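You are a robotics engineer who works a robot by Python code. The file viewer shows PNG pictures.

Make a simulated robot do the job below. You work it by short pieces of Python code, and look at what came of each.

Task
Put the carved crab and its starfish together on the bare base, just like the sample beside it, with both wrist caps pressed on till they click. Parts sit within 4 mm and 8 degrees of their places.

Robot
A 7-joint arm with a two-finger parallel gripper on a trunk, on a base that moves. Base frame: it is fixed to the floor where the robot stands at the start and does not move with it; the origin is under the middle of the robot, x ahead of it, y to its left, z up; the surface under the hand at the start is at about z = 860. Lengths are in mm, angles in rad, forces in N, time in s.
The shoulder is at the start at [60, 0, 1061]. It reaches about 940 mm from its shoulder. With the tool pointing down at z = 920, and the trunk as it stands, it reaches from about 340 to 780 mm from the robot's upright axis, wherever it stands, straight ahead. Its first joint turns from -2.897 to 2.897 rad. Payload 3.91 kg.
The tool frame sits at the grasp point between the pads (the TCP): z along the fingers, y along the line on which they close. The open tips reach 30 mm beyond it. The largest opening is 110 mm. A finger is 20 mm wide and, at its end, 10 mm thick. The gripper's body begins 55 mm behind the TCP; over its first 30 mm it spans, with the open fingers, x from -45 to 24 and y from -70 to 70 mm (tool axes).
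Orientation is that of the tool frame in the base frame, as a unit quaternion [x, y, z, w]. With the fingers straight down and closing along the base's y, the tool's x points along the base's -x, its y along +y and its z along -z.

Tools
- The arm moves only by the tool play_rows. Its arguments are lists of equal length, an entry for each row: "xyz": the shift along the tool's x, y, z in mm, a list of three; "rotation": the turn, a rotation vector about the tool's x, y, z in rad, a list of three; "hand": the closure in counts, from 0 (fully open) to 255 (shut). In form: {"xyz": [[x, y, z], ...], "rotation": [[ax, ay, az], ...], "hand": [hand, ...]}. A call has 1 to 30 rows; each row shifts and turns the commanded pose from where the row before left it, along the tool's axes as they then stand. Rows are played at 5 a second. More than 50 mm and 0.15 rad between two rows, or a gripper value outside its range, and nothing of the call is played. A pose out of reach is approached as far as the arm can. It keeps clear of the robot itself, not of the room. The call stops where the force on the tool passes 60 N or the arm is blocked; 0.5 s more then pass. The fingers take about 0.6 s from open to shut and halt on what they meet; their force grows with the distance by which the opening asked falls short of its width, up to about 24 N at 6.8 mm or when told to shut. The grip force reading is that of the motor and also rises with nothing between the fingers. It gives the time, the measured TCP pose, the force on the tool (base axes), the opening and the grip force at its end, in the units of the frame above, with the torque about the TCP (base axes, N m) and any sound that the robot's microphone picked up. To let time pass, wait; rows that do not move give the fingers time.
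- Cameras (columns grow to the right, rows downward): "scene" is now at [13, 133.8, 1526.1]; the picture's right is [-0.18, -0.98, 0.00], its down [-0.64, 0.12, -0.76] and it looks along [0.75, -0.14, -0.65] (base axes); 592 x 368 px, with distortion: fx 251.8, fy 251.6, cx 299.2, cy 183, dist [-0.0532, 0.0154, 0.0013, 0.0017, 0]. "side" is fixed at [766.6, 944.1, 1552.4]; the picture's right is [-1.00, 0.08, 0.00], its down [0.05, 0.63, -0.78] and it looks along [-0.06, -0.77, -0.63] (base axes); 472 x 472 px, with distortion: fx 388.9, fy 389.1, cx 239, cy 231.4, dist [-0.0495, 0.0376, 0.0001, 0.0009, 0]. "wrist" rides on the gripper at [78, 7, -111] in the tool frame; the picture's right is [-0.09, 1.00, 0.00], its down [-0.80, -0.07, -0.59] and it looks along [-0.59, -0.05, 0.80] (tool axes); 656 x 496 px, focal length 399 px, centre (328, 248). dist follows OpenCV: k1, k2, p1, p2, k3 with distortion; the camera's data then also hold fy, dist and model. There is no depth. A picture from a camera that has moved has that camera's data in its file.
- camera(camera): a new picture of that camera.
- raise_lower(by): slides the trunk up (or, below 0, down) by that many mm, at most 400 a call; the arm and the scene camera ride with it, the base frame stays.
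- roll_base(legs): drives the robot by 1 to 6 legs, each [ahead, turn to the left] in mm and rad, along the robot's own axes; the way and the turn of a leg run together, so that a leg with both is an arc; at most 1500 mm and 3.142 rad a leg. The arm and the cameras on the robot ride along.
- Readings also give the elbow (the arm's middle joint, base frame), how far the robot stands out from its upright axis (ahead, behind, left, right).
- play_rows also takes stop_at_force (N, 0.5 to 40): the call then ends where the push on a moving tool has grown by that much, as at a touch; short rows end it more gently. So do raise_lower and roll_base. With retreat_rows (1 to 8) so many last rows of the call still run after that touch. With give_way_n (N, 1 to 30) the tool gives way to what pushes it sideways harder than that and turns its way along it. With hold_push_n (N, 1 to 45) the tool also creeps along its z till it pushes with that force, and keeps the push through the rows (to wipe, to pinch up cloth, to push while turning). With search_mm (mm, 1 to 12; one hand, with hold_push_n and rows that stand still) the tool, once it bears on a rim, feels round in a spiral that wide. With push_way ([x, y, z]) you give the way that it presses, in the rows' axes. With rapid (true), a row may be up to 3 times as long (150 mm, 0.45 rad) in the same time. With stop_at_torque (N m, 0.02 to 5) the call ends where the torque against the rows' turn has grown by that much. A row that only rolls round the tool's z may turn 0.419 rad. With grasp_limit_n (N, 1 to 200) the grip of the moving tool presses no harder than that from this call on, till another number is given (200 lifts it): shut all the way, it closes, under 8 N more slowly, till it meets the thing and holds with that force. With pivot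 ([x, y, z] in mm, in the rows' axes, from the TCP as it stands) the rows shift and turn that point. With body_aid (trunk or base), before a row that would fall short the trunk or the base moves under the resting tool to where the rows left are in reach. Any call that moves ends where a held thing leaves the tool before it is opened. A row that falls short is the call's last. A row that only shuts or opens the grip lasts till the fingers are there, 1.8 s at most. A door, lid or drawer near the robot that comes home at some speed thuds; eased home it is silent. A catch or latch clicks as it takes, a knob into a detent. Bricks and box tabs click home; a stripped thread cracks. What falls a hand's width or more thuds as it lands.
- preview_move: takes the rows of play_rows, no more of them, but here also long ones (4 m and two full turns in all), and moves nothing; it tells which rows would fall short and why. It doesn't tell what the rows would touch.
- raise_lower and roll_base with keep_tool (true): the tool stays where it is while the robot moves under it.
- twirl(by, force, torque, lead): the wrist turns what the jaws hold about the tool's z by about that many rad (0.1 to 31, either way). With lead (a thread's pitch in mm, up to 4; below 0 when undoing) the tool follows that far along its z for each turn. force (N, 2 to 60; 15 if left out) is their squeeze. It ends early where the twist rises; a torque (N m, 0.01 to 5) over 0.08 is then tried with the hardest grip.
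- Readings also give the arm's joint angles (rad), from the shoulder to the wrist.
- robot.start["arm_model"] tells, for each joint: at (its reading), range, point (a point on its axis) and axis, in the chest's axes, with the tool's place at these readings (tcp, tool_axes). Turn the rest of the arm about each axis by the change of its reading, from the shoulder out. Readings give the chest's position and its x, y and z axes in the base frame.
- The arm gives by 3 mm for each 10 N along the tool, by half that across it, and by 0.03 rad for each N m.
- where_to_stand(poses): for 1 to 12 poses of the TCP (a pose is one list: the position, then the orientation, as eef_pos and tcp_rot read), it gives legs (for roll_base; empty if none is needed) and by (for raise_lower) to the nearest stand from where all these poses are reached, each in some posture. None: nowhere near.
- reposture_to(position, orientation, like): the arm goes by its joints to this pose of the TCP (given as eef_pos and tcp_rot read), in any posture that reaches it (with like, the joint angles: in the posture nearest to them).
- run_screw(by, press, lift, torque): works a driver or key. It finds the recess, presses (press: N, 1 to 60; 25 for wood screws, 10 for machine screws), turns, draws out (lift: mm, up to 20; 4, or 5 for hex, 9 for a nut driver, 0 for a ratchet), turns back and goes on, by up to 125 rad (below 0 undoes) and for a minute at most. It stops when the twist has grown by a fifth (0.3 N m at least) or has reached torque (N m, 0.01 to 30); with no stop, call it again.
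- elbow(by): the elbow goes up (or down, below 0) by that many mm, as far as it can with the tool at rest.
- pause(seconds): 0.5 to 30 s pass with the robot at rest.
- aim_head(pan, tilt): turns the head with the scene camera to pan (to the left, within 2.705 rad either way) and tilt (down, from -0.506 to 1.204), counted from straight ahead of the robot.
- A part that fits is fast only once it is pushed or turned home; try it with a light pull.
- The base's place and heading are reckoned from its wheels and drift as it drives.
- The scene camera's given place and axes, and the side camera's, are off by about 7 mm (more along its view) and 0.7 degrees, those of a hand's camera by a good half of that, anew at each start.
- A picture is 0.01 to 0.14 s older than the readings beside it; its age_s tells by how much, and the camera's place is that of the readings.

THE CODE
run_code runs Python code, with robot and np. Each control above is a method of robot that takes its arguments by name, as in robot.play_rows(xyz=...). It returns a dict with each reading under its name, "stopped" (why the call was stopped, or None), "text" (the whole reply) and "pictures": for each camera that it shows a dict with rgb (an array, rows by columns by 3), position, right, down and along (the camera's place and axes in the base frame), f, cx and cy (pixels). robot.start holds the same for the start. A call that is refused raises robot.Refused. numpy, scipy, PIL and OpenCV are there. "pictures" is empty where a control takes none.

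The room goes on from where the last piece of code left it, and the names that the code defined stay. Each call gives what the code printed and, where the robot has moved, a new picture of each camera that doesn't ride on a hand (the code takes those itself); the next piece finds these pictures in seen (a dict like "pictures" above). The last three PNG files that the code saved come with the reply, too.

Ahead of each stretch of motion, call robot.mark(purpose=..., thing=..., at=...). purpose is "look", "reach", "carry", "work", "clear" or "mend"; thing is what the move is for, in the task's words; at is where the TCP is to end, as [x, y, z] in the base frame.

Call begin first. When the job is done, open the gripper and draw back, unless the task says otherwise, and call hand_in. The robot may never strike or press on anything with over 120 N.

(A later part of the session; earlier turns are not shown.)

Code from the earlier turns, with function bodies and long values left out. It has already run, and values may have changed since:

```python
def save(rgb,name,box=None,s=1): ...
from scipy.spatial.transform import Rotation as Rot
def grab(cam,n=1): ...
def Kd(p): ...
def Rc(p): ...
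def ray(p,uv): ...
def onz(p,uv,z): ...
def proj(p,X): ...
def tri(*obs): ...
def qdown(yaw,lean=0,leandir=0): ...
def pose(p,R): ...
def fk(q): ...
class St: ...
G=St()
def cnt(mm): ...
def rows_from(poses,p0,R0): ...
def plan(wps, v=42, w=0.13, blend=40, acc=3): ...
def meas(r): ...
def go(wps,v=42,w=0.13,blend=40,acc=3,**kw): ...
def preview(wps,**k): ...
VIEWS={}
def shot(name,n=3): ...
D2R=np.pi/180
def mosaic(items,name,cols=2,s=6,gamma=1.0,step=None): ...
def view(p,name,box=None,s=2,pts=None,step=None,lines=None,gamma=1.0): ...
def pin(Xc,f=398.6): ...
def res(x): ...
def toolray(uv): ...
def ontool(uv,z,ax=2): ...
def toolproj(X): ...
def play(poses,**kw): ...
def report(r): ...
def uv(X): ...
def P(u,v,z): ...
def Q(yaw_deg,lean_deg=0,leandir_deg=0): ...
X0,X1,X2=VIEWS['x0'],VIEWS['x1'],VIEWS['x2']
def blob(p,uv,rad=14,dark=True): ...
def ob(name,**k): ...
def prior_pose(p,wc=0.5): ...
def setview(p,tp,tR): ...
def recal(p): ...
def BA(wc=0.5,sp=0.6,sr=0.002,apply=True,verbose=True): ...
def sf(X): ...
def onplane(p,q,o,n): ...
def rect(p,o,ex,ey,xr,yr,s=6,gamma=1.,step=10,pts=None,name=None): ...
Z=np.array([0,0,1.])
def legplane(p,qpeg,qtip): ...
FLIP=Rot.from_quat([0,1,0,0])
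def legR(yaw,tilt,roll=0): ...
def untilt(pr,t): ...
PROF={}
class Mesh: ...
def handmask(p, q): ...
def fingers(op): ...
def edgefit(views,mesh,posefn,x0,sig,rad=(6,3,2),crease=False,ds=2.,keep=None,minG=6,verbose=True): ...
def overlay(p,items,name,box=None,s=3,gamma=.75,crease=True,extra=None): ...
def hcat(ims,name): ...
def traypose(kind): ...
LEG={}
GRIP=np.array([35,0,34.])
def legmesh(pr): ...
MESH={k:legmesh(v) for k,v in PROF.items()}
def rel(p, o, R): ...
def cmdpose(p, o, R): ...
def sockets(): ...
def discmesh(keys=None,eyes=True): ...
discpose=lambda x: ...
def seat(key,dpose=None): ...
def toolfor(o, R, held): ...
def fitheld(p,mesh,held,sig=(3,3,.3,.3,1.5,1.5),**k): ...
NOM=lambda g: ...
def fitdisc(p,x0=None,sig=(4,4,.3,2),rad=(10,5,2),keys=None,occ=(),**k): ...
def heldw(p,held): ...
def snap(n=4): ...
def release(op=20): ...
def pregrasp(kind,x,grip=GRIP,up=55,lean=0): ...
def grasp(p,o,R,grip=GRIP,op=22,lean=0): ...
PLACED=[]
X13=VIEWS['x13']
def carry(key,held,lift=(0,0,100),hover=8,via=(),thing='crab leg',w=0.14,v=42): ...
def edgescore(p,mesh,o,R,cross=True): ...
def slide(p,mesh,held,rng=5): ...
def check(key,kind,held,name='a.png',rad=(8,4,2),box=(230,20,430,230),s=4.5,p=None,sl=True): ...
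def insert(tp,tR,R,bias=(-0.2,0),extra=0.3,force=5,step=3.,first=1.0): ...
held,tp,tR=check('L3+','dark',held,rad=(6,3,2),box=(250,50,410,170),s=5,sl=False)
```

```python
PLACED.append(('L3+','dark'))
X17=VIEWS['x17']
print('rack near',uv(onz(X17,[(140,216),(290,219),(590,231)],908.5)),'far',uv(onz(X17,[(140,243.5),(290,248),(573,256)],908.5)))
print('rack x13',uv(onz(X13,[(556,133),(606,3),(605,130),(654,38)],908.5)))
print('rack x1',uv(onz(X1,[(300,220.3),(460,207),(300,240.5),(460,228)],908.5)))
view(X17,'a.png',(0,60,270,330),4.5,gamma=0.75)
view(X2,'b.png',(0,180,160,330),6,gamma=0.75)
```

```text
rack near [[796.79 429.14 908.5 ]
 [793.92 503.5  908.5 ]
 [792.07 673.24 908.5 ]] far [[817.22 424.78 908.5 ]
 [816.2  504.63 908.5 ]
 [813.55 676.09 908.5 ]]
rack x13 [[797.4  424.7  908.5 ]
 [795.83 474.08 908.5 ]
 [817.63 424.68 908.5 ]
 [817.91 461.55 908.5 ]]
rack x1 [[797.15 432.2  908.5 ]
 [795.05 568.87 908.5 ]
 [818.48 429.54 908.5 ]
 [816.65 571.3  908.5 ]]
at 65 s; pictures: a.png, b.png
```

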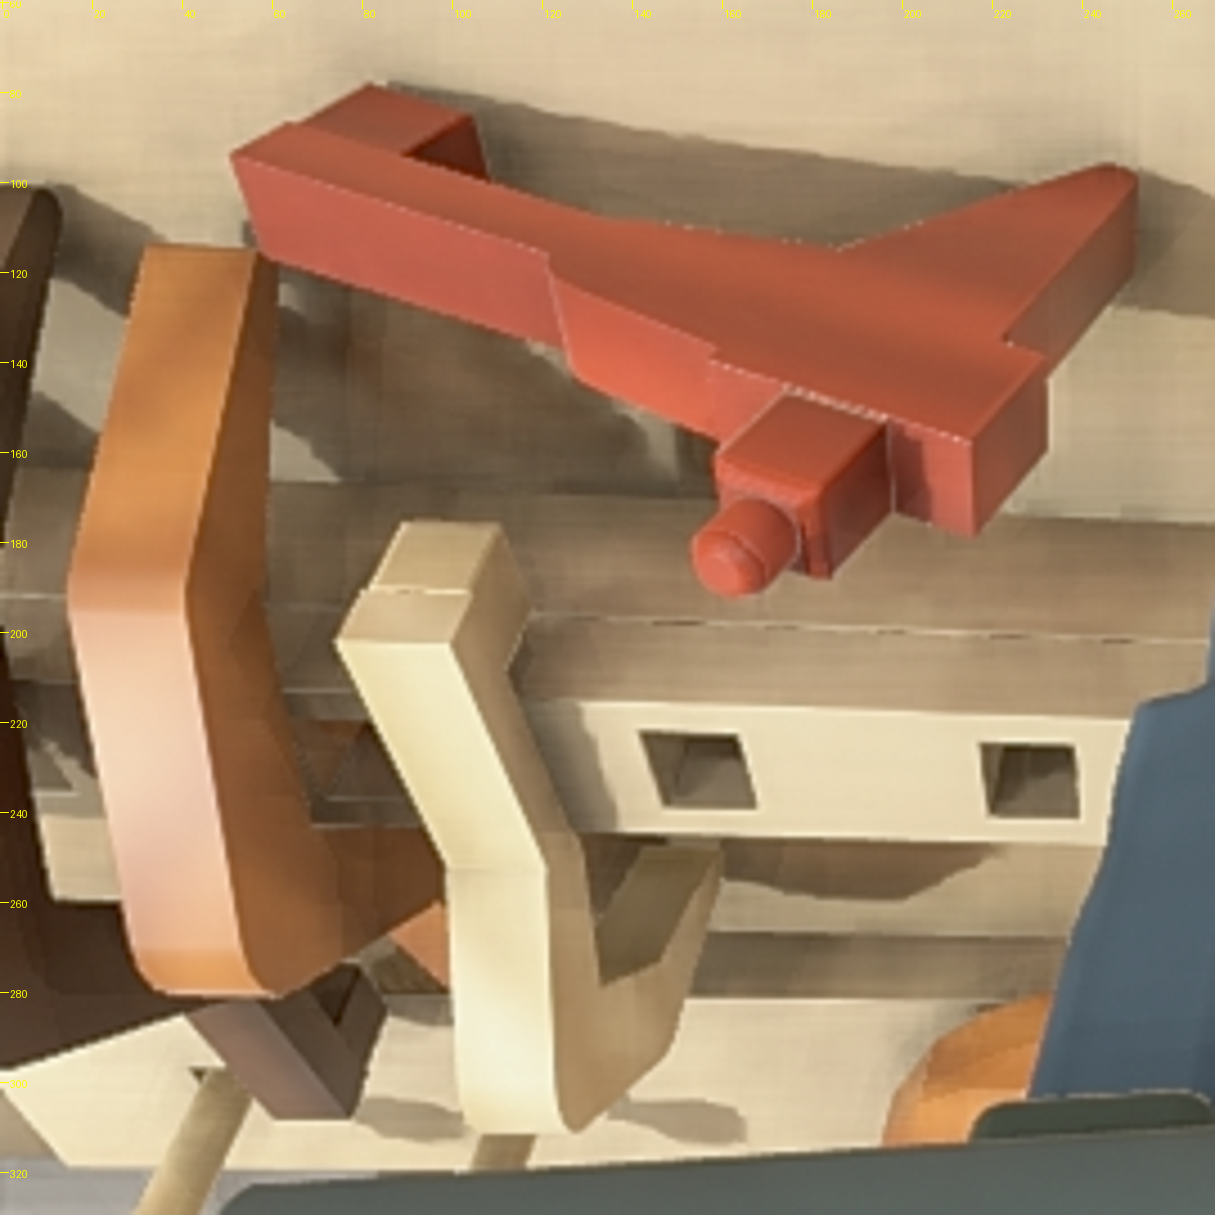

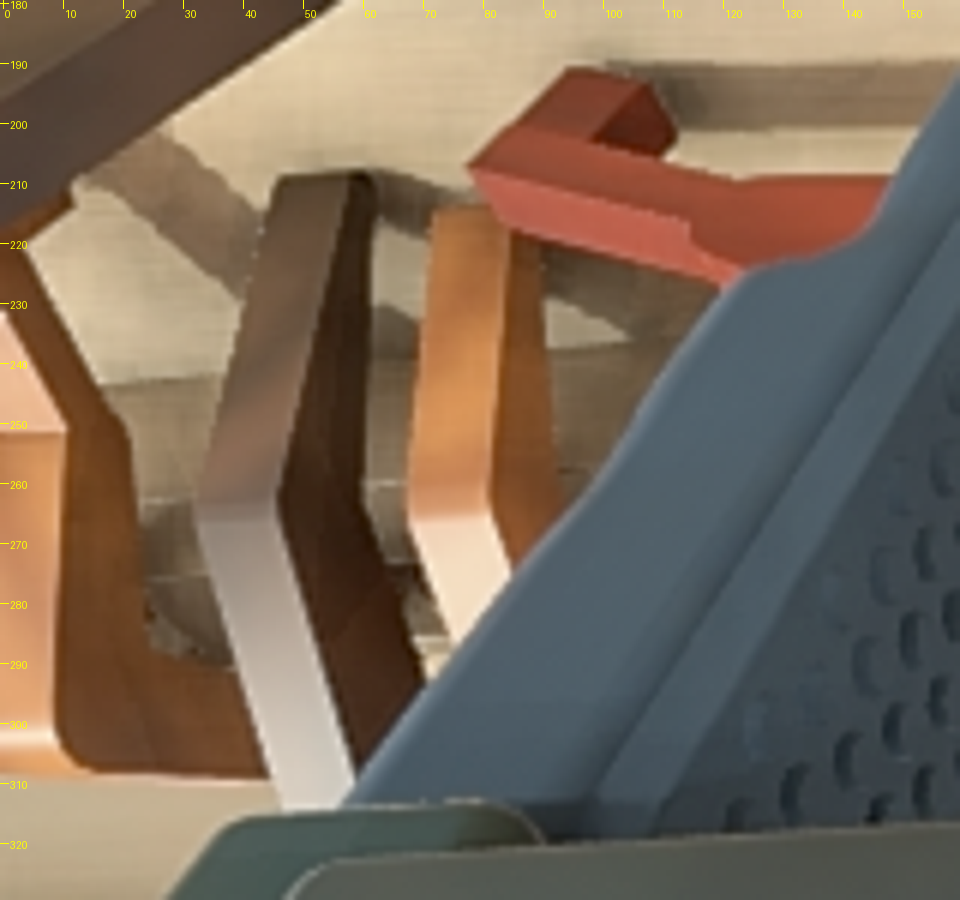

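```python
robot.mark(purpose='clear',thing='crab leg (dark)',at=(G.p+[0,0,70]).tolist())
release(18)
LEG['E']=edgefit([X1,X2,X17],MESH['cream'],traypose('cream'),LEG['E'],[3,3,1,3,.3,.3],crease=True)
GR=np.array([38,0,39.])
g,t,pre=pregrasp('cream',LEG['E'],GR,up=36)
robot.mark(purpose='reach',thing='crab leg (cream)',at=g.tolist())
wp=[(G.p+[0,0,75],G.R,cnt(18)),(pre-t.apply([0,0,60]),t,cnt(16.5)),(pre,t,cnt(16.5))]
preview(wp+[(g,t,cnt(16))])
go(wp,blend=45)
p=snap()
LEG['E']=edgefit([X1,X2,X17,p],MESH['cream'],traypose('cream'),LEG['E'],[3,3,1,3,.3,.3],rad=(6,4,2),crease=True)
x=edgefit([p],MESH['cream'],traypose('cream'),LEG['E'],[3,3,.02,3,.01,.01],rad=(6,4,2),crease=True)
overlay(p,[(MESH['cream'],*traypose('cream')(x))],'a.png',(0,0,656,330),2)
```

```text
t 65.3 pos [584.9 273.8 946.9] err [-2.09 -0.15 -0.24] rot err [0.004, -0.0, -0.003] F [0.2, 0.4, 0.6] T [0.03, 0.06, 0.03] open 18.4 gf 0.1 q [0.12, 0.29, -0.13, 2.25, 0.07, 0.61, -1.22]
   > mean force: [0.51, 0.69, -0.32]
fit [771.63 553.72 869.88  88.98  -0.32   0.78] n 533 med|e| 0.39
14 every row is in reach
t 68.4 pos [856.8 429.8 953.2] err [-0.64  0.34  0.4 ] rot err [-0.002, 0.005, -0.005] F [0.0, -0.3, 0.6] T [0.02, -0.03, -0.01] open 17.1 gf 0.0 q [0.02, 0.79, 0.17, 1.34, 0.21, 1.0, -1.55]
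fit [771.16 553.58 870.46  88.66  -0.74   0.79] n 633 med|e| 0.4
fit [771.12 554.5  870.46  88.51  -0.74   0.79] n 101 med|e| 0.3
at 68 s; pictures: scene, side, a.png
```

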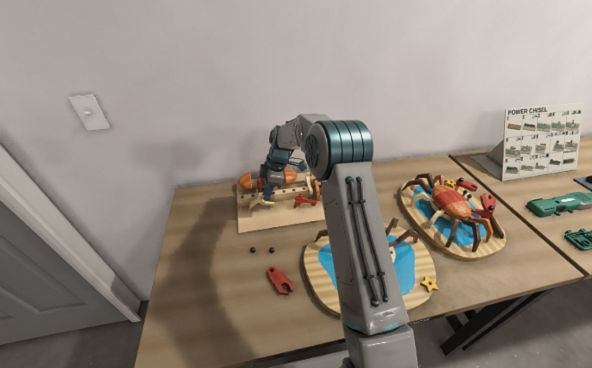

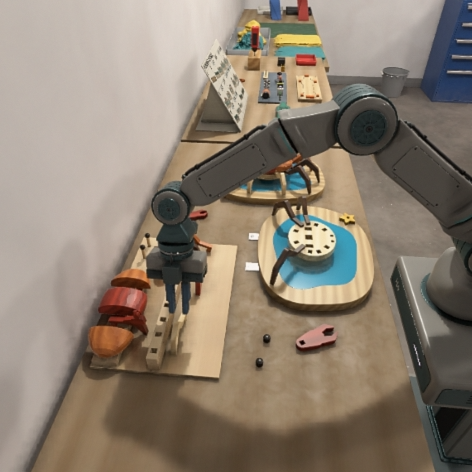

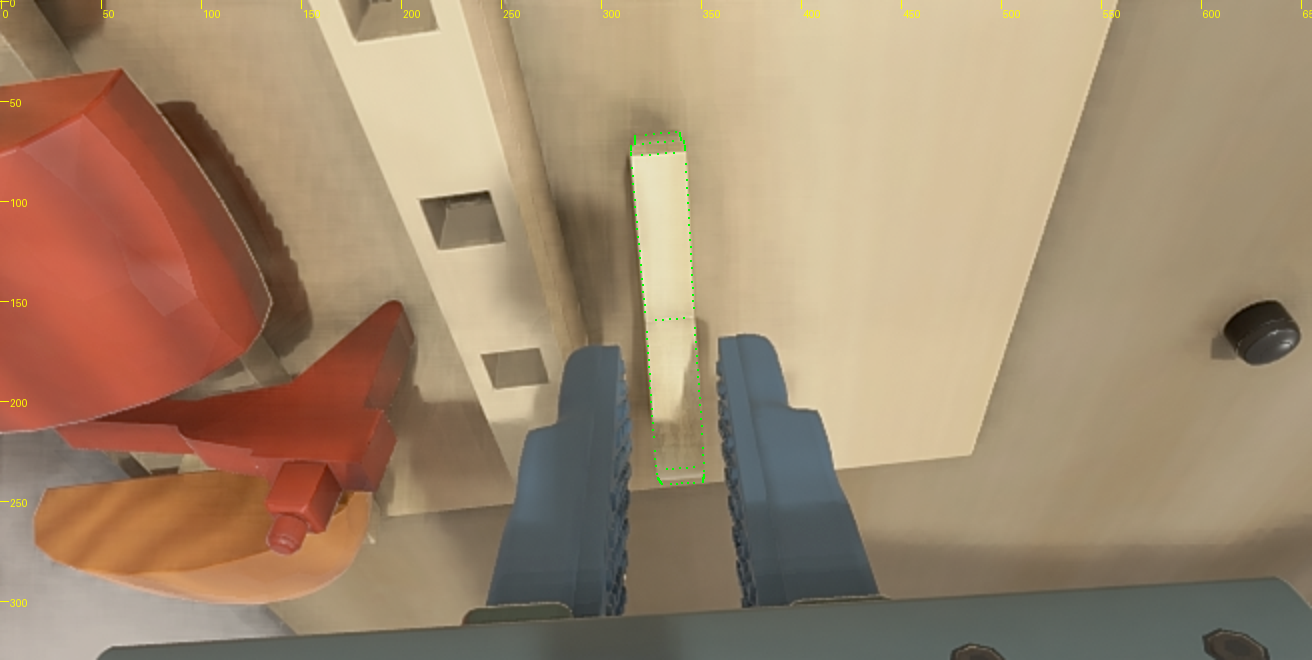

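```python
XE=p; print(G.n)
def grasp(p,o,R,kind,grip=GRIP,op=22,lean=0,flip=False,rng=3.2,**kw):
    oc,Rc_=cmdpose(p,o,R); g=oc+Rc_.apply(grip); t=Rc_*FLIP*Rot.from_euler('y',lean*D2R)
    if flip: t=t*Rot.from_euler('z',np.pi)
    print('grasp step',G.R.inv().apply(g-G.p))
    r=go([(g,t,cnt(op))],v=20,acc=2,**kw)
    if r['stopped']: raise Exception('stopped')
    G.pa=snap(2)
    play([(G.p,G.R,255)])
    pb=G.pb=snap(3)
    held=(t.inv().apply(oc-g),t.inv()*Rc_)
    held=slide(pb,MESH[kind],held,rng)
    held=fitheld(pb,MESH[kind],held,sig=(3,3,.05,.1,.1,1.5),rad=(4,2,2))
    overlay(pb,[(MESH[kind],*heldw(pb,held))],'b.png',(270,50,400,300),3.5)
    return held
held=grasp(p,*traypose('cream')(x),'cream',grip=GR,op=16)
carry('L4+',held,lift=(-6,-10,100),thing='crab leg (cream)')
held,tp,tR=check('L4+','cream',held,sl=False)
```

```text
22
grasp step [-1.24  0.26 36.13]
t 69.6 pos [858.1 441.  917.5] err [-0.86 -0.36 -1.19] rot err [-0.0, -0.003, -0.004] F [0.4, -0.3, 0.9] T [0.0, -0.01, 0.01] open 17.1 gf 0.0 q [-0.01, 0.84, 0.16, 1.37, 0.23, 0.92, -1.57]
t 70.1 pos [858.2 441.  917.7] err [-0.76 -0.36 -0.99] rot err [-0.0, -0.003, -0.004] F [0.1, -1.3, 0.8] T [-0.02, -0.07, -0.02] open 10.6 gf 24.3 q [-0.01, 0.84, 0.16, 1.37, 0.23, 0.92, -1.57]
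   > mean force: [-0.13, -0.35, 0.16]
slide 1.2 2.53 2.06
fit [ 0.06  0.04 -0.01  0.04 -0.05 -0.11] n 107 med|e| 0.46
15 every row is in reach
t 73.7 pos [606.  240.1 967.1] err [-2.22 -1.42 -1.66] rot err [0.004, -0.003, 0.001] F [0.3, -0.2, -0.4] T [0.0, 0.01, 0.0] open 10.6 gf 23.8 q [0.1, 0.32, -0.21, 2.12, 0.1, 0.71, -0.79]
fit [ 0.33  0.07 -0.01  0.02 -0.01  0.09] n 107 med|e| 0.47
fit [498.8  303.67 920.56   1.27] n 105 med|e| 0.47
held [37.2   0.11 38.98] left to go [  2.41   0.2  -17.69] [ 0.17  0.16 -0.63]
at 74 s; pictures: scene, side, b.png, a.png
```

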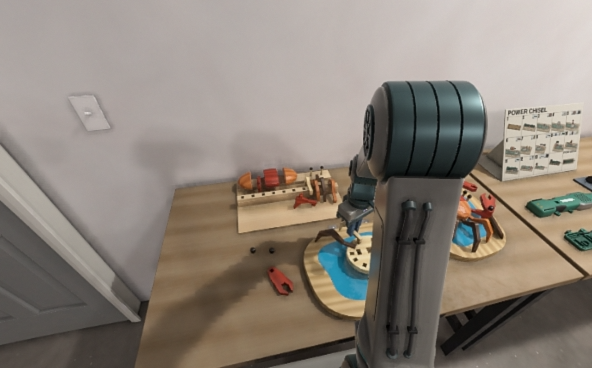

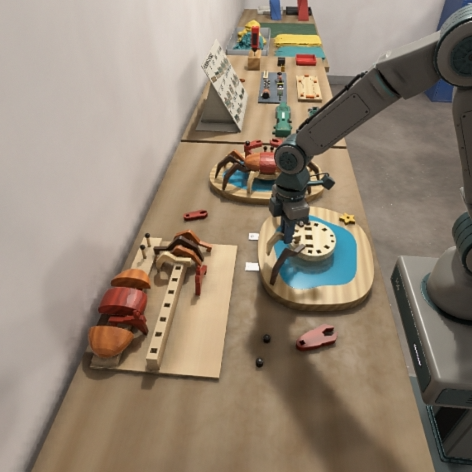

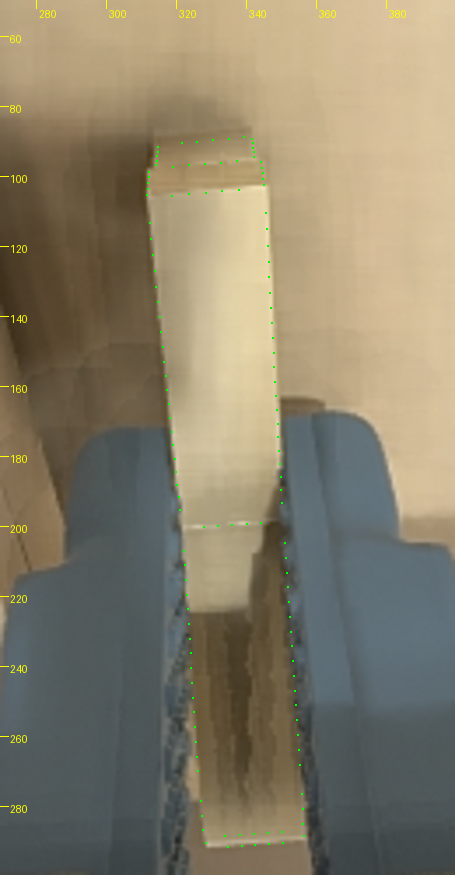

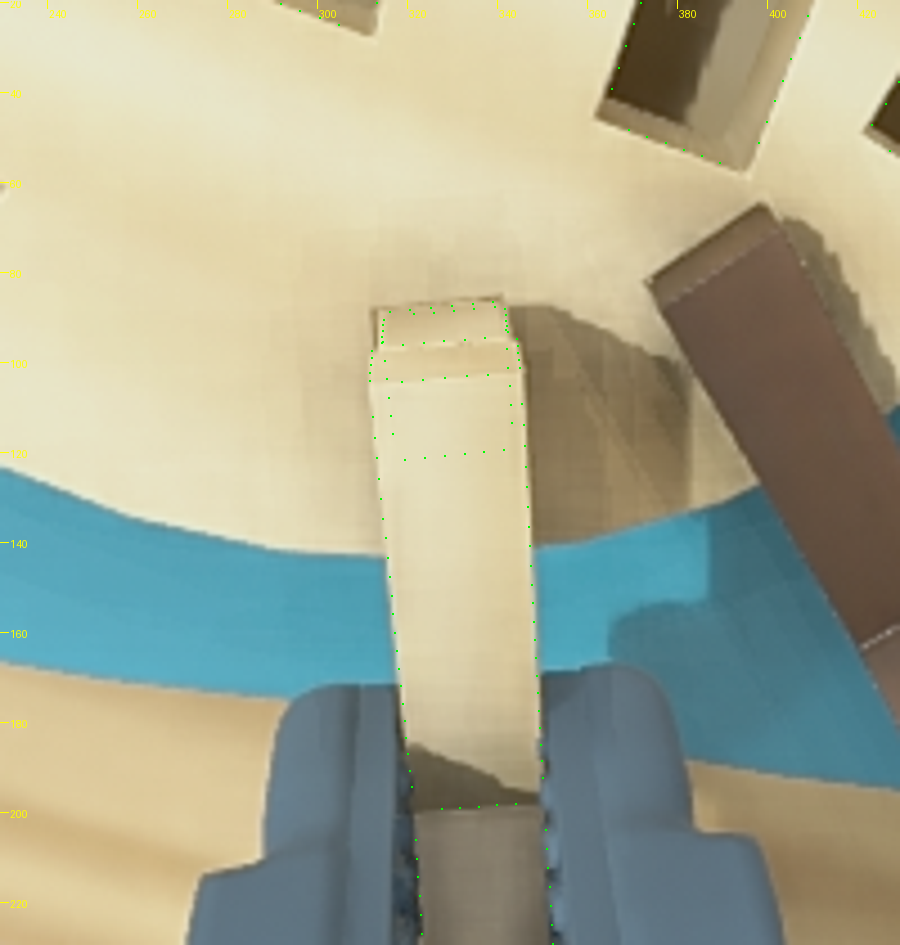

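```python
def finish(key,kind,held,tp,tR,mid=14.3,force=5):
    R=seat(key)[1]; up=R.apply([0,0,1]); lat=np.linalg.norm(R.inv().apply(tp-G.p)[:2])
    if lat>0.8:
        play([(tp+up*mid,tR,G.h)])
        held,tp,tR=check(key,kind,held,name=None,rad=(6,3,2),sl=False)
    r=insert(tp,tR,R,bias=(0.1,0),first=0.5,force=force,step=2.5)
    held,tp,tR=check(key,kind,held,rad=(6,3,2),box=(250,50,410,170),s=4,sl=False)
    return held,tp,tR
held,tp,tR=finish('L4+','cream',held,tp,tR)
```

```text
t 74.2 pos [610.8 242.8 964.1] err [ 0.33  0.54 -1.26] rot err [-0.003, 0.0, -0.002] F [-0.7, 0.2, -0.4] T [0.0, 0.01, 0.0] open 10.6 gf 24.0 q [0.09, 0.32, -0.21, 2.12, 0.09, 0.7, -0.78]
fit [ 0.06  0.01 -0.01  0.01  0.01 -0.02] n 107 med|e| 0.46
fit [499.55 303.7  920.38   1.21] n 101 med|e| 0.49
held [37.26  0.12 38.97] left to go [ -1.29  -0.91 -14.52] [-0.37 -0.26 -0.05]
t 75.8 pos [608.8 240.7 951. ] err [-0.77 -0.43  0.46] rot err [-0.002, -0.004, -0.003] F [-1.2, 0.2, 4.7] T [0.06, -0.08, 0.01] open 10.6 gf 24.1 q [0.08, 0.35, -0.23, 2.13, 0.13, 0.67, -0.83]
height left -0.3
fit [ 0.25  0.09 -0.    0.01  0.05  0.18] n 100 med|e| 0.42
fit [499.11 303.79 920.98   1.18] n 99 med|e| 0.3
held [37.51  0.21 38.97] left to go [ 0.75  0.37 -0.48] [ 0.04  0.21 -0.2 ]
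at 76 s; pictures: scene, side, a.png
```

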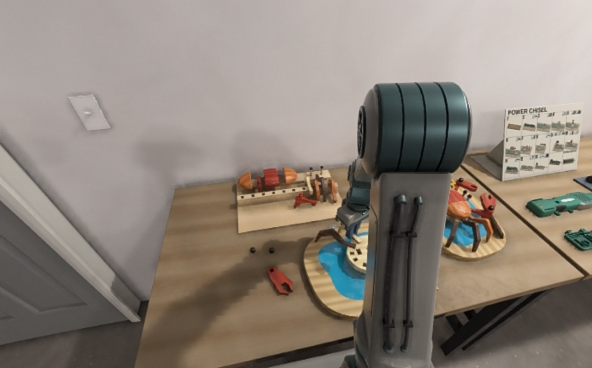

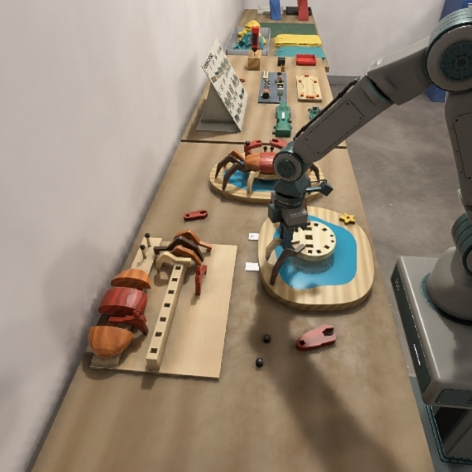

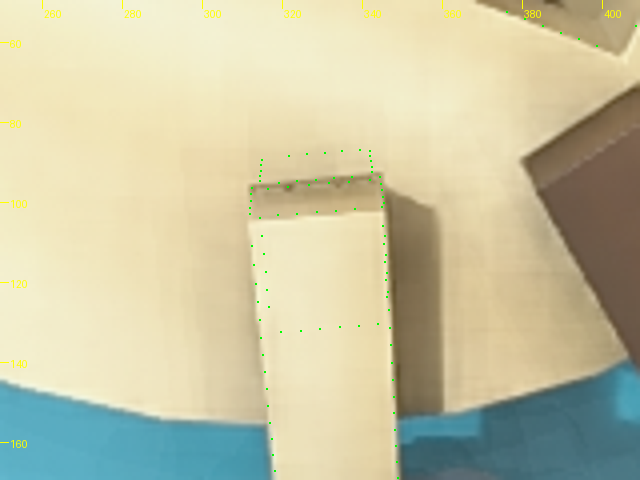

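```python
PLACED.append(('L4+','cream'))
def T(**k):
    X,e=tri(*[(VIEWS[v],q) for v,q in k.items()]); return uv(X).round(1),np.abs(e).max()
print('F back+',T(x1=(277.3,211.3),x17=(99.5,202.3),x13=(520,160.5)),'F back-',T(x1=(265.3,212),x17=(73.8,202.3),x13=(513.7,180.3)))
print('F front+',T(x17=(120.3,252.5),x13=(603.5,153.5)),T(x17=(98.5,252.5),x13=(593,174)))
print('O1 tip+',T(x1=(249.5,172.3),x17=(55.5,114.5),x13=(447,157),x2=(84,214)),T(x1=(237.7,173.3),x17=(31.5,114.3),x13=(443.5,175.5),x2=(71.7,214.7)))
print('O1 bend',T(x1=(248,211),x17=(41,192),x13=(497,200),x2=(81,263.5)),T(x1=(235.5,211),x17=(15,192),x13=(492,217),x2=(67.3,264)))
print('O1 knee',T(x1=(253.5,258),x17=(53,273),x13=(588,222.5)))
print('O1 root back',uv(onz(X1,[(262,278.7),(273,278.7)],888)))
print('D tip',T(x1=(224,170),x13=(436,183),x2=(57.5,208.3)),T(x1=(213.5,170.8),x13=(432.5,197.5),x2=(45.5,209)))
print('D bend',T(x1=(218.5,208),x13=(478,238),x2=(45.5,263)),'D back',T(x1=(250,297.3),x17=(77.5,308)),T(x1=(239.7,297.7),x17=(60,307.8)))
print('O2 back',uv(onz(X1,[(163.3,163),(175.7,162.3)],888)),'front',T(x2=(10.3,251.5),x13=(461.5,259)))
print('arm1 back',T(x1=(253,158.5),x17=(50.5,93.7),x13=(419.7,160.3),x2=(77.5,207)),T(x1=(255,171),x17=(57.3,116.3),x13=(440.7,160)))
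print('arm1 front',T(x1=(341,173.3),x17=(215.5,157.5),x13=(471.3,37.5)),T(x1=(341.5,185.7),x17=(216,178.5),x13=(505.5,36.3)))
print('arm1 pin',T(x1=(317.8,188.8),x17=(160.3,185.3),x13=(482,113)),'tip',T(x1=(350.5,145.7),x17=(246.5,95.7)),'peg',T(x1=(263.5,150.7),x17=(81.7,78),x2=(94,190.7)))
```

```text
F back+ (array([783.6, 415.3, 913.8]), np.float64(0.8)) F back- (array([783. , 405.3, 915.2]), np.float64(1.0))
F front+ (array([818.4, 416.3, 913.9]), np.float64(0.7)) (array([818.2, 405.8, 914.7]), np.float64(0.7))
O1 tip+ (array([763.9, 389.5, 875.8]), np.float64(2.0)) (array([763.7, 379.1, 876.7]), np.float64(0.7))
O1 bend (array([781.2, 390.5, 912.1]), np.float64(1.7)) (array([780.8, 380.1, 912.6]), np.float64(1.2))
O1 knee (array([816.8, 390.4, 930.2]), np.float64(2.8))
O1 root back [[877.79 381.38 888.  ]
 [878.72 392.72 888.  ]]
D tip (array([763.1, 365. , 868.2]), np.float64(1.7)) (array([762.1, 355.8, 869.7]), np.float64(0.6))
D bend (array([775.8, 366.8, 914.3]), np.float64(0.3)) D back (array([889. , 368.9, 902.9]), np.float64(0.0)) (array([888.4, 358.6, 903.3]), np.float64(0.2))
O2 back [[743.84 321.73 888.  ]
 [744.08 332.34 888.  ]] front (array([777.9, 329.4, 898.3]), np.float64(0.0))
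arm1 back (array([746.7, 397.7, 886.7]), np.float64(0.6)) (array([757.7, 397. , 886.7]), np.float64(1.0))
arm1 front (array([749.9, 470.9, 920.3]), np.float64(0.8)) (array([760.7, 470.4, 920.2]), np.float64(0.7))
arm1 pin (array([753.5, 452.6, 935.5]), np.float64(1.1)) tip (array([748.3, 479.9, 871.1]), np.float64(0.4)) peg (array([747.2, 404.1, 869.6]), np.float64(0.7))
at 76 s; pictures: none, as the robot has not moved
```

```python
LEG['F']=edgefit([X1,X13,X17],MESH['cream'],traypose('cream'),[783.3,410.3,896.3,1.2,-17.7,0],[3,3,2,3,2,1],rad=(6,3,2),crease=True)
LEG['D']=edgefit([X1,X2,X13,X17],MESH['dark'],traypose('dark'),[886.5,363.7,885,-178.5,-7.3,0],[3,3,2,3,2,1],rad=(6,3,2),crease=True)
its=[(MESH['cream'],*traypose('cream')(LEG['F'])),(MESH['dark'],*traypose('dark')(LEG['D']))]
hcat([overlay(X13,its,None,(420,110,656,300),2.8),overlay(X1,its,None,(190,150,320,320),3.5)],'a.png')
o=P(878,393,870); ex=(P(763.9,389.5,0)-P(878,393,0)); ex/=np.linalg.norm(ex)
rect(X13,o,ex,Z,(0,125),(-8,72),8,0.7,name='b.png')
o2=P(747.0,404.1,869.8); ex2=P(749.9,470.9,0)-P(746.7,397.7,0); ex2/=np.linalg.norm(ex2); print(uv(ex2))
rect(X17,o2,ex2,Z,(-15,90),(-8,80),10,0.8,name='c.png')
```

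```text
fit [782.7  410.59 897.24   1.02 -18.78   0.75] n 501 med|e| 0.37
fit [ 888.12  363.26  884.55 -179.11   -7.14    0.45] n 680 med|e| 0.3
[0.04 1.   0.  ]
at 76 s; pictures: a.png, b.png, c.png
```

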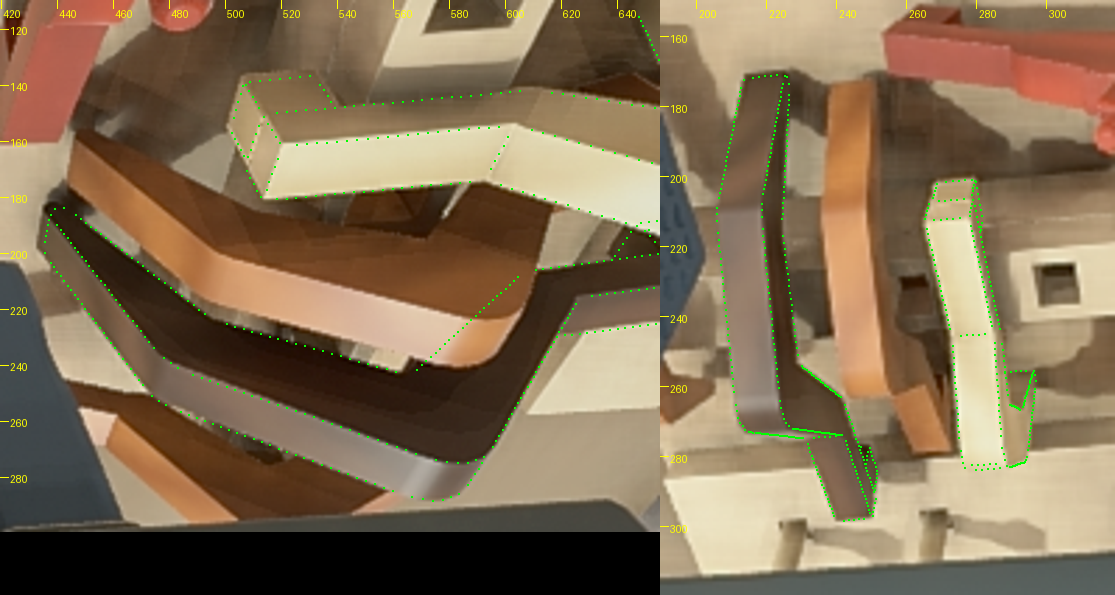

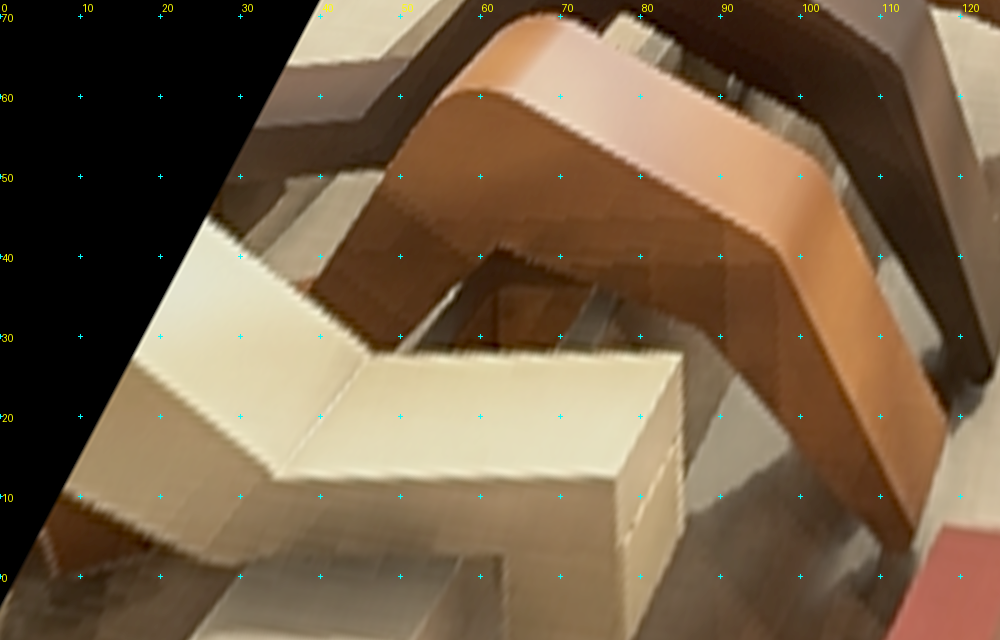

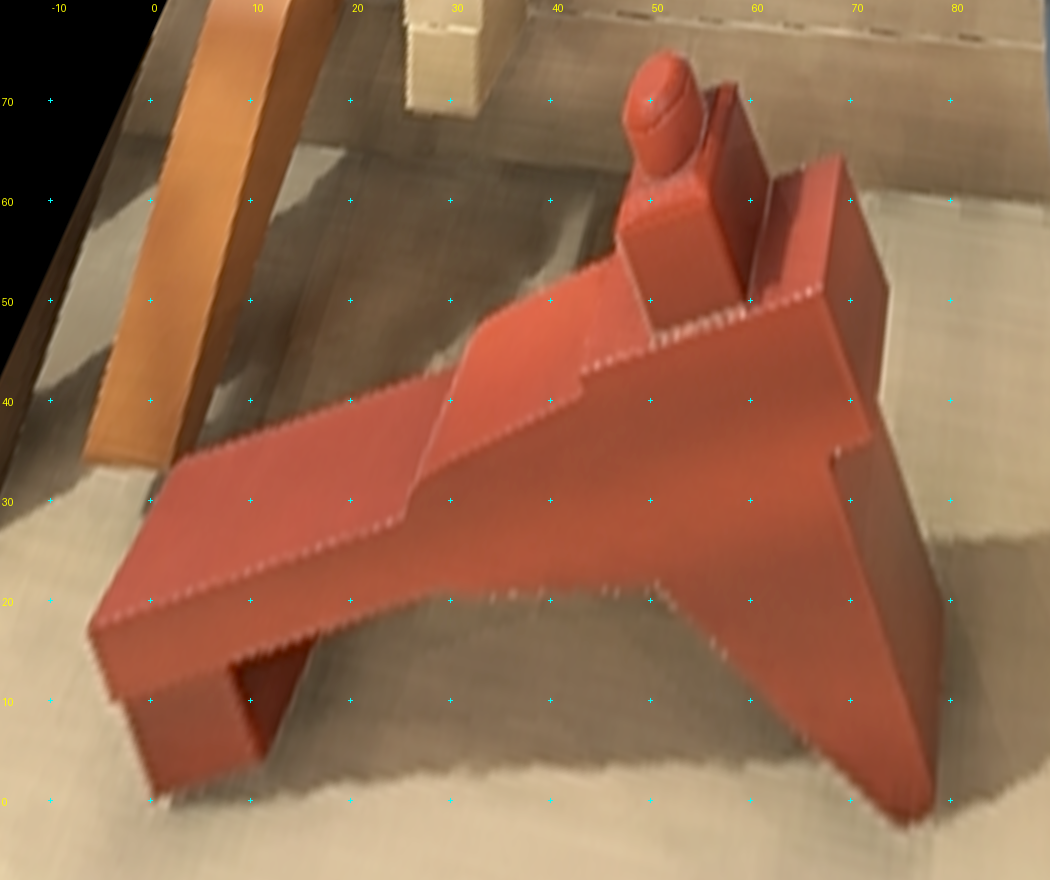

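```python
tail=untilt(np.array([(62,41.3),(87.5,31),(110,3),(112.5,2),(114.3,4),(97.7,39.5),(95,43),(64,60),(59.5,61),(54,58.5)])-[4.5,0],15.5)
PROF['orange']=np.r_[PROF['dark'][:4],tail,PROF['dark'][-2:]]; print(PROF['orange'].T)
MESH['orange']=legmesh(PROF['orange'])
LEG['O1']=edgefit([X1,X2,X13,X17],MESH['orange'],traypose('orange'),[873.5,387.3,870,-178.3,1,0],[3,3,2,3,2,1],rad=(6,3,2),crease=True)
robot.mark(purpose='clear',thing='crab leg (cream)',at=(G.p+[0,0,70]).tolist())
release(18)
GR=np.array([41,0,42.5])
g,t,pre=pregrasp('cream',LEG['F'],GR,up=30)
robot.mark(purpose='reach',thing='crab leg (cream)',at=g.tolist())
wp=[(G.p+[0,0,70],G.R,cnt(18)),(pre-t.apply([0,0,50]),t,cnt(14.3)),(pre,t,cnt(14.3))]
preview(wp+[(g,t,cnt(16))])
go(wp,blend=45)
p=snap(); XF=p
LEG['F']=edgefit([X1,X13,X17,p],MESH['cream'],traypose('cream'),LEG['F'],[3,3,1,3,.3,.3],rad=(6,4,2),crease=True)
x=edgefit([p],MESH['cream'],traypose('cream'),LEG['F'],[3,3,.02,3,.01,.01],rad=(6,4,2),crease=True)
overlay(p,[(MESH['cream'],*traypose('cream')(x)),(MESH['orange'],*traypose('orange')(LEG['O1'])),(MESH['dark'],*traypose('dark')(LEG['D']))],'a.png',(0,0,656,330),2)
```

```text
[[  0.    11.67  11.75  40.31  66.45  88.27 102.46 104.61 106.88 100.37  98.7   73.37  69.3   63.33  34.48  -0.1 ]
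 [  0.    -0.03   9.58   9.5   24.43   7.69 -25.3  -26.93 -25.49  13.16  17.25  41.92  44.08  43.14  17.86  18.05]]
fit [ 873.44  387.25  871.4  -178.53    0.85    0.68] n 591 med|e| 0.36
t 76.8 pos [608.9 240.9 951. ] err [-0.67 -0.23  0.46] rot err [-0.002, -0.002, -0.003] F [-0.1, -0.3, -0.5] T [0.02, 0.01, 0.0] open 18.3 gf 0.0 q [0.08, 0.35, -0.23, 2.13, 0.13, 0.67, -0.83]
   > mean force: [-0.02, 0.02, 0.35]
13 every row is in reach
t 79.6 pos [882.8 264.6 968.2] err [ 0.47 -1.19 -0.75] rot err [-0.0, 0.002, 0.005] F [0.0, -1.0, -0.6] T [0.01, 0.02, 0.01] open 14.1 gf 0.1 q [-0.04, 0.93, -0.23, 1.02, 0.2, 1.24, -0.19]
fit [782.56 410.7  897.55   1.03 -18.8    0.44] n 605 med|e| 0.39
fit [782.95 410.69 897.55   1.31 -18.8    0.44] n 105 med|e| 0.31
at 80 s; pictures: scene, side, a.png
```

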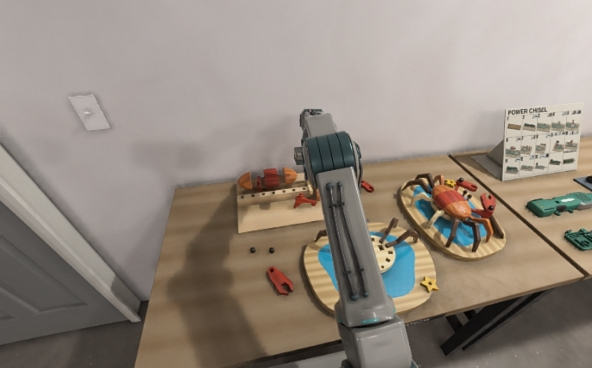

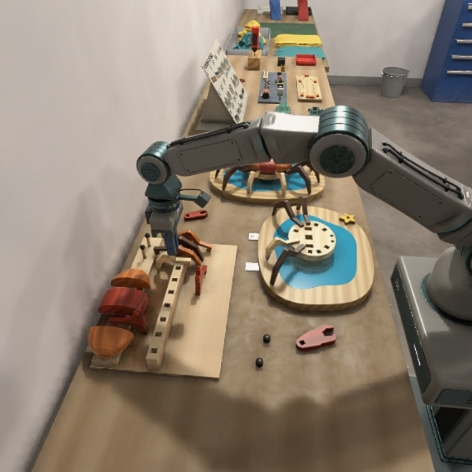

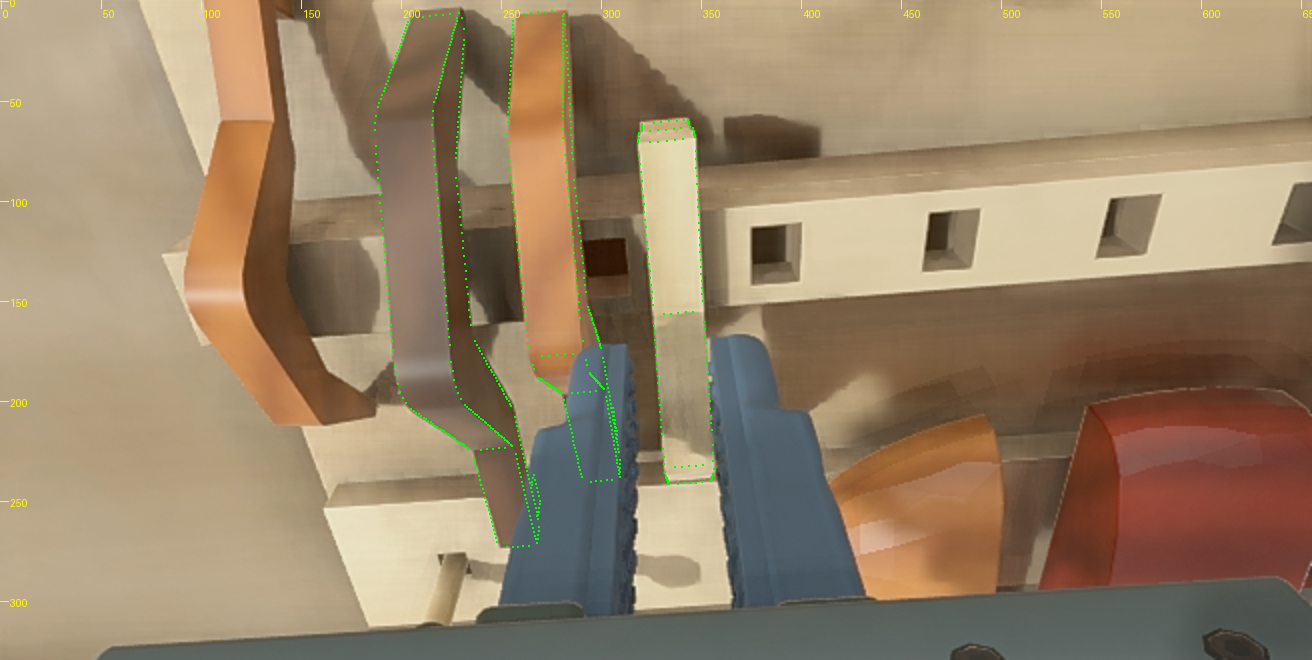

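```python
def nudge(p,kind,x,grip,up,lean=0,flip=False,op=None):
    oc,Rc_=cmdpose(p,*traypose(kind)(x)); g=oc+Rc_.apply(grip); t=Rc_*FLIP*Rot.from_euler('y',lean*D2R)
    if flip: t=t*Rot.from_euler('z',np.pi)
    tgt=g-t.apply([0,0,up]); print('step',G.R.inv().apply(tgt-G.p))
    return tgt,t
tgt,t=nudge(p,'cream',x,GR,24)
play([(tgt,t,G.h)])
p=snap()
x=edgefit([p],MESH['cream'],traypose('cream'),LEG['F'],[3,3,.02,3,.01,.01],rad=(6,4,2),crease=True)
xo=edgefit([p],MESH['orange'],traypose('orange'),LEG['O1'],[3,3,.02,3,.01,.01],rad=(6,4,2),crease=True)
nudge(p,'cream',x,GR,0)
o,R=traypose('orange')(xo); print('O1 knee face in tool',p['tRa'].inv().apply(o+R.apply([66,-5.4,43])-p['tpa']))
overlay(p,[(MESH['cream'],*traypose('cream')(x)),(MESH['orange'],*traypose('orange')(xo))],'a.png',(220,30,440,280),4)
```

```text
step [-0.95  2.39  4.63]
t 80.2 pos [884.3 267.6 963.6] err [ 0.74 -0.48 -0.73] rot err [0.002, -0.004, -0.003] F [-0.4, 0.2, -0.8] T [-0.02, 0.01, 0.02] open 14.1 gf 0.0 q [-0.04, 0.93, -0.23, 1.02, 0.2, 1.22, -0.18]
fit [783.19 411.21 897.55   1.42 -18.8    0.44] n 106 med|e| 0.37
fit [ 873.87  387.17  871.41 -179.09    0.85    0.68] n 146 med|e| 0.27
step [ 1.01 -0.82 23.98]
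O1 knee face in tool [  4.65 -20.35  32.81]
at 80 s; pictures: scene, side, a.png
```

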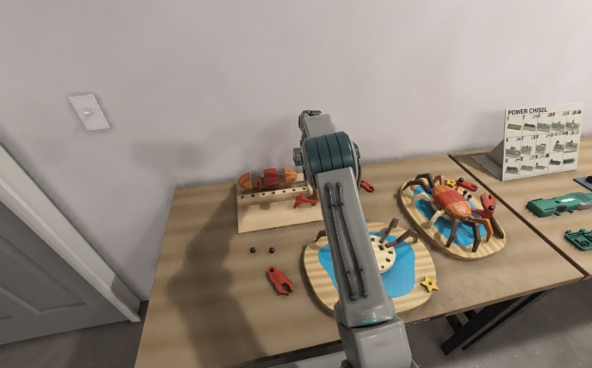

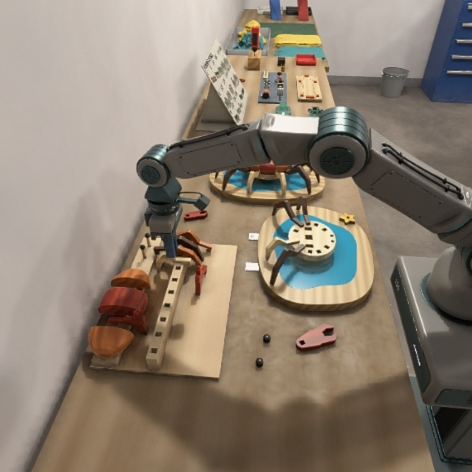

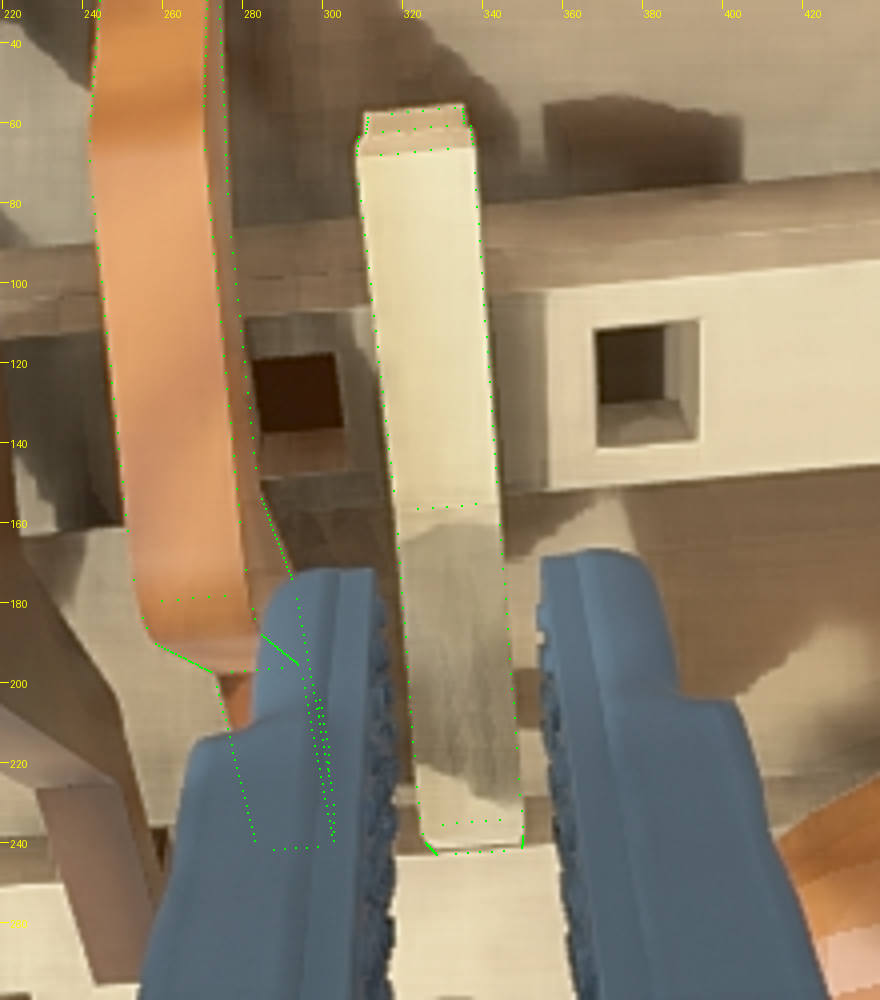

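```python
x2=x.copy(); x2[1]+=0.4; x2[0]+=0.4
held=grasp(p,*traypose('cream')(x2),'cream',grip=GR,op=14.3,stop_at_force=3)
carry('L4-',held,lift=(0,2,110),thing='crab leg (cream)')
held,tp,tR=check('L4-','cream',held,sl=False)
```

```text
grasp step [ 0.6  -0.43 23.98]
t 81.7 pos [882.6 266.8 937.6] err [ 0.06 -1.2  -2.76] rot err [-0.003, 0.002, -0.005] F [-0.1, -0.1, 0.4] T [0.01, -0.01, 0.04] open 14.1 gf 0.1 q [-0.04, 0.96, -0.22, 1.04, 0.2, 1.18, -0.19]
t 82.2 pos [882.5 267.7 937.9] err [-0.04 -0.3  -2.46] rot err [-0.003, 0.002, -0.005] F [0.9, 0.3, -0.2] T [0.01, -0.01, -0.02] open 10.4 gf 23.5 q [-0.04, 0.96, -0.22, 1.04, 0.2, 1.18, -0.19]
   > mean force: [-0.16, 0.13, 0.16]
slide 0.0 3.13 2.65
fit [-0.02  0.06 -0.    0.    0.04 -0.08] n 100 med|e| 0.35
14 every row is in reach
t 85.5 pos [598.  169.6 969.2] err [-2.45  0.15 -3.12] rot err [0.002, 0.0, 0.003] F [0.2, -0.1, -0.9] T [-0.02, -0.03, 0.01] open 10.4 gf 23.7 q [0.1, 0.39, -0.4, 2.03, 0.22, 0.77, -0.24]
fit [-0.05  0.1  -0.01  0.01  0.01  0.23] n 108 med|e| 0.32
fit [497.6  305.54 926.04   0.87] n 38 med|e| 0.06
held [40.93  0.16 42.49] left to go [  1.     2.91 -10.92] [ 0.14 -0.07 -0.26]
at 86 s; pictures: scene, side, b.png, a.png
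```

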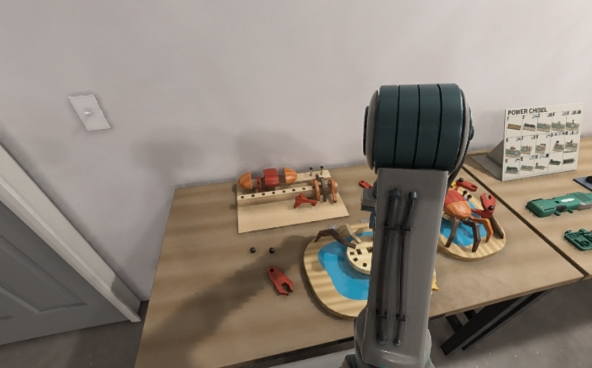

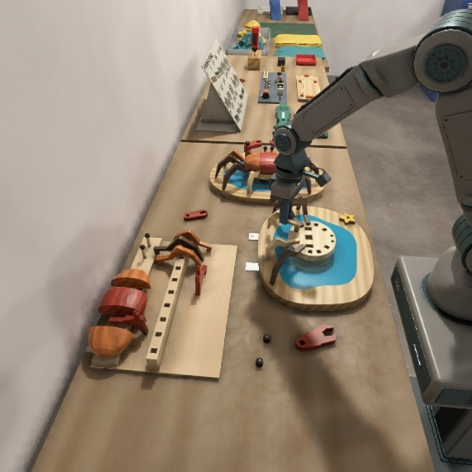

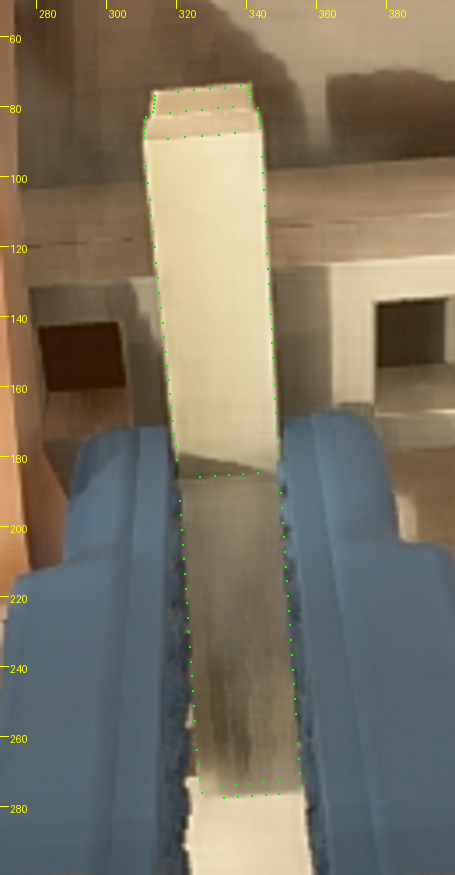

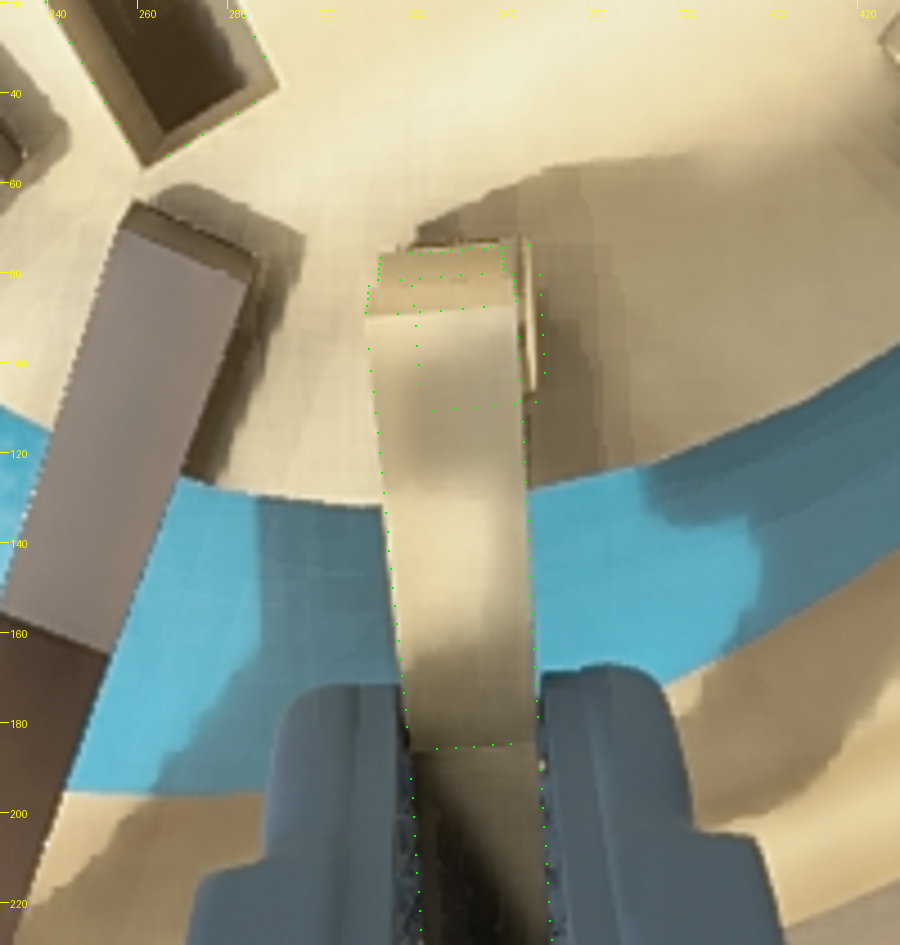

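```python
G.disc=np.array([498.7,304.1,921.6,1.05])
def check(key,kind,held,name='a.png',rad=(8,4,2),box=(230,20,430,230),s=4.5,p=None,sl=False,sz=0.12):
    p=p or snap()
    if sl: held=slide(p,MESH[kind],held)
    held=fitheld(p,MESH[kind],held,sig=(3,3,.05,.1,.1,1.5),rad=(3,2,2))
    placed=[(MESH[k],*seat(s_)) for s_,k in PLACED]
    free=[k for k in sockets() if k not in [s_ for s_,_ in PLACED]]
    d=fitdisc(p,sig=(4,4,sz,.15),rad=rad,occ=[(MESH[kind],*heldw(p,held))]+placed,keys=free)
    o,R=seat(key,cmdpose(p,*discpose(d))); tp,tR=toolfor(o,R,held)
    print('held',held[0],'left to go',R.inv().apply(tp-G.p),(G.R.inv()*tR).as_rotvec()/D2R)
    if name: overlay(p,[(discmesh(free),*discpose(d)),(MESH[kind],*heldw(p,held))],name,box,s)
    return held,tp,tR
def sync():
    p,R=meas(G.last); G.p=0.3*G.p+0.7*p; G.R=G.R*Rot.from_rotvec((G.R.inv()*R).as_rotvec()*0.5)
held,tp,tR=check('L4-','cream',held,p=VIEWS['x%d'%G.n],box=(230,0,430,140),s=6)
```

```text
fit [ 0.   -0.   -0.01  0.01  0.01  0.  ] n 108 med|e| 0.32
fit [498.03 304.67 921.63   0.91] n 42 med|e| 0.32
held [40.93  0.16 42.49] left to go [  1.74   2.32 -15.33] [ 0.13 -0.08 -0.3 ]
at 86 s; pictures: a.png
```

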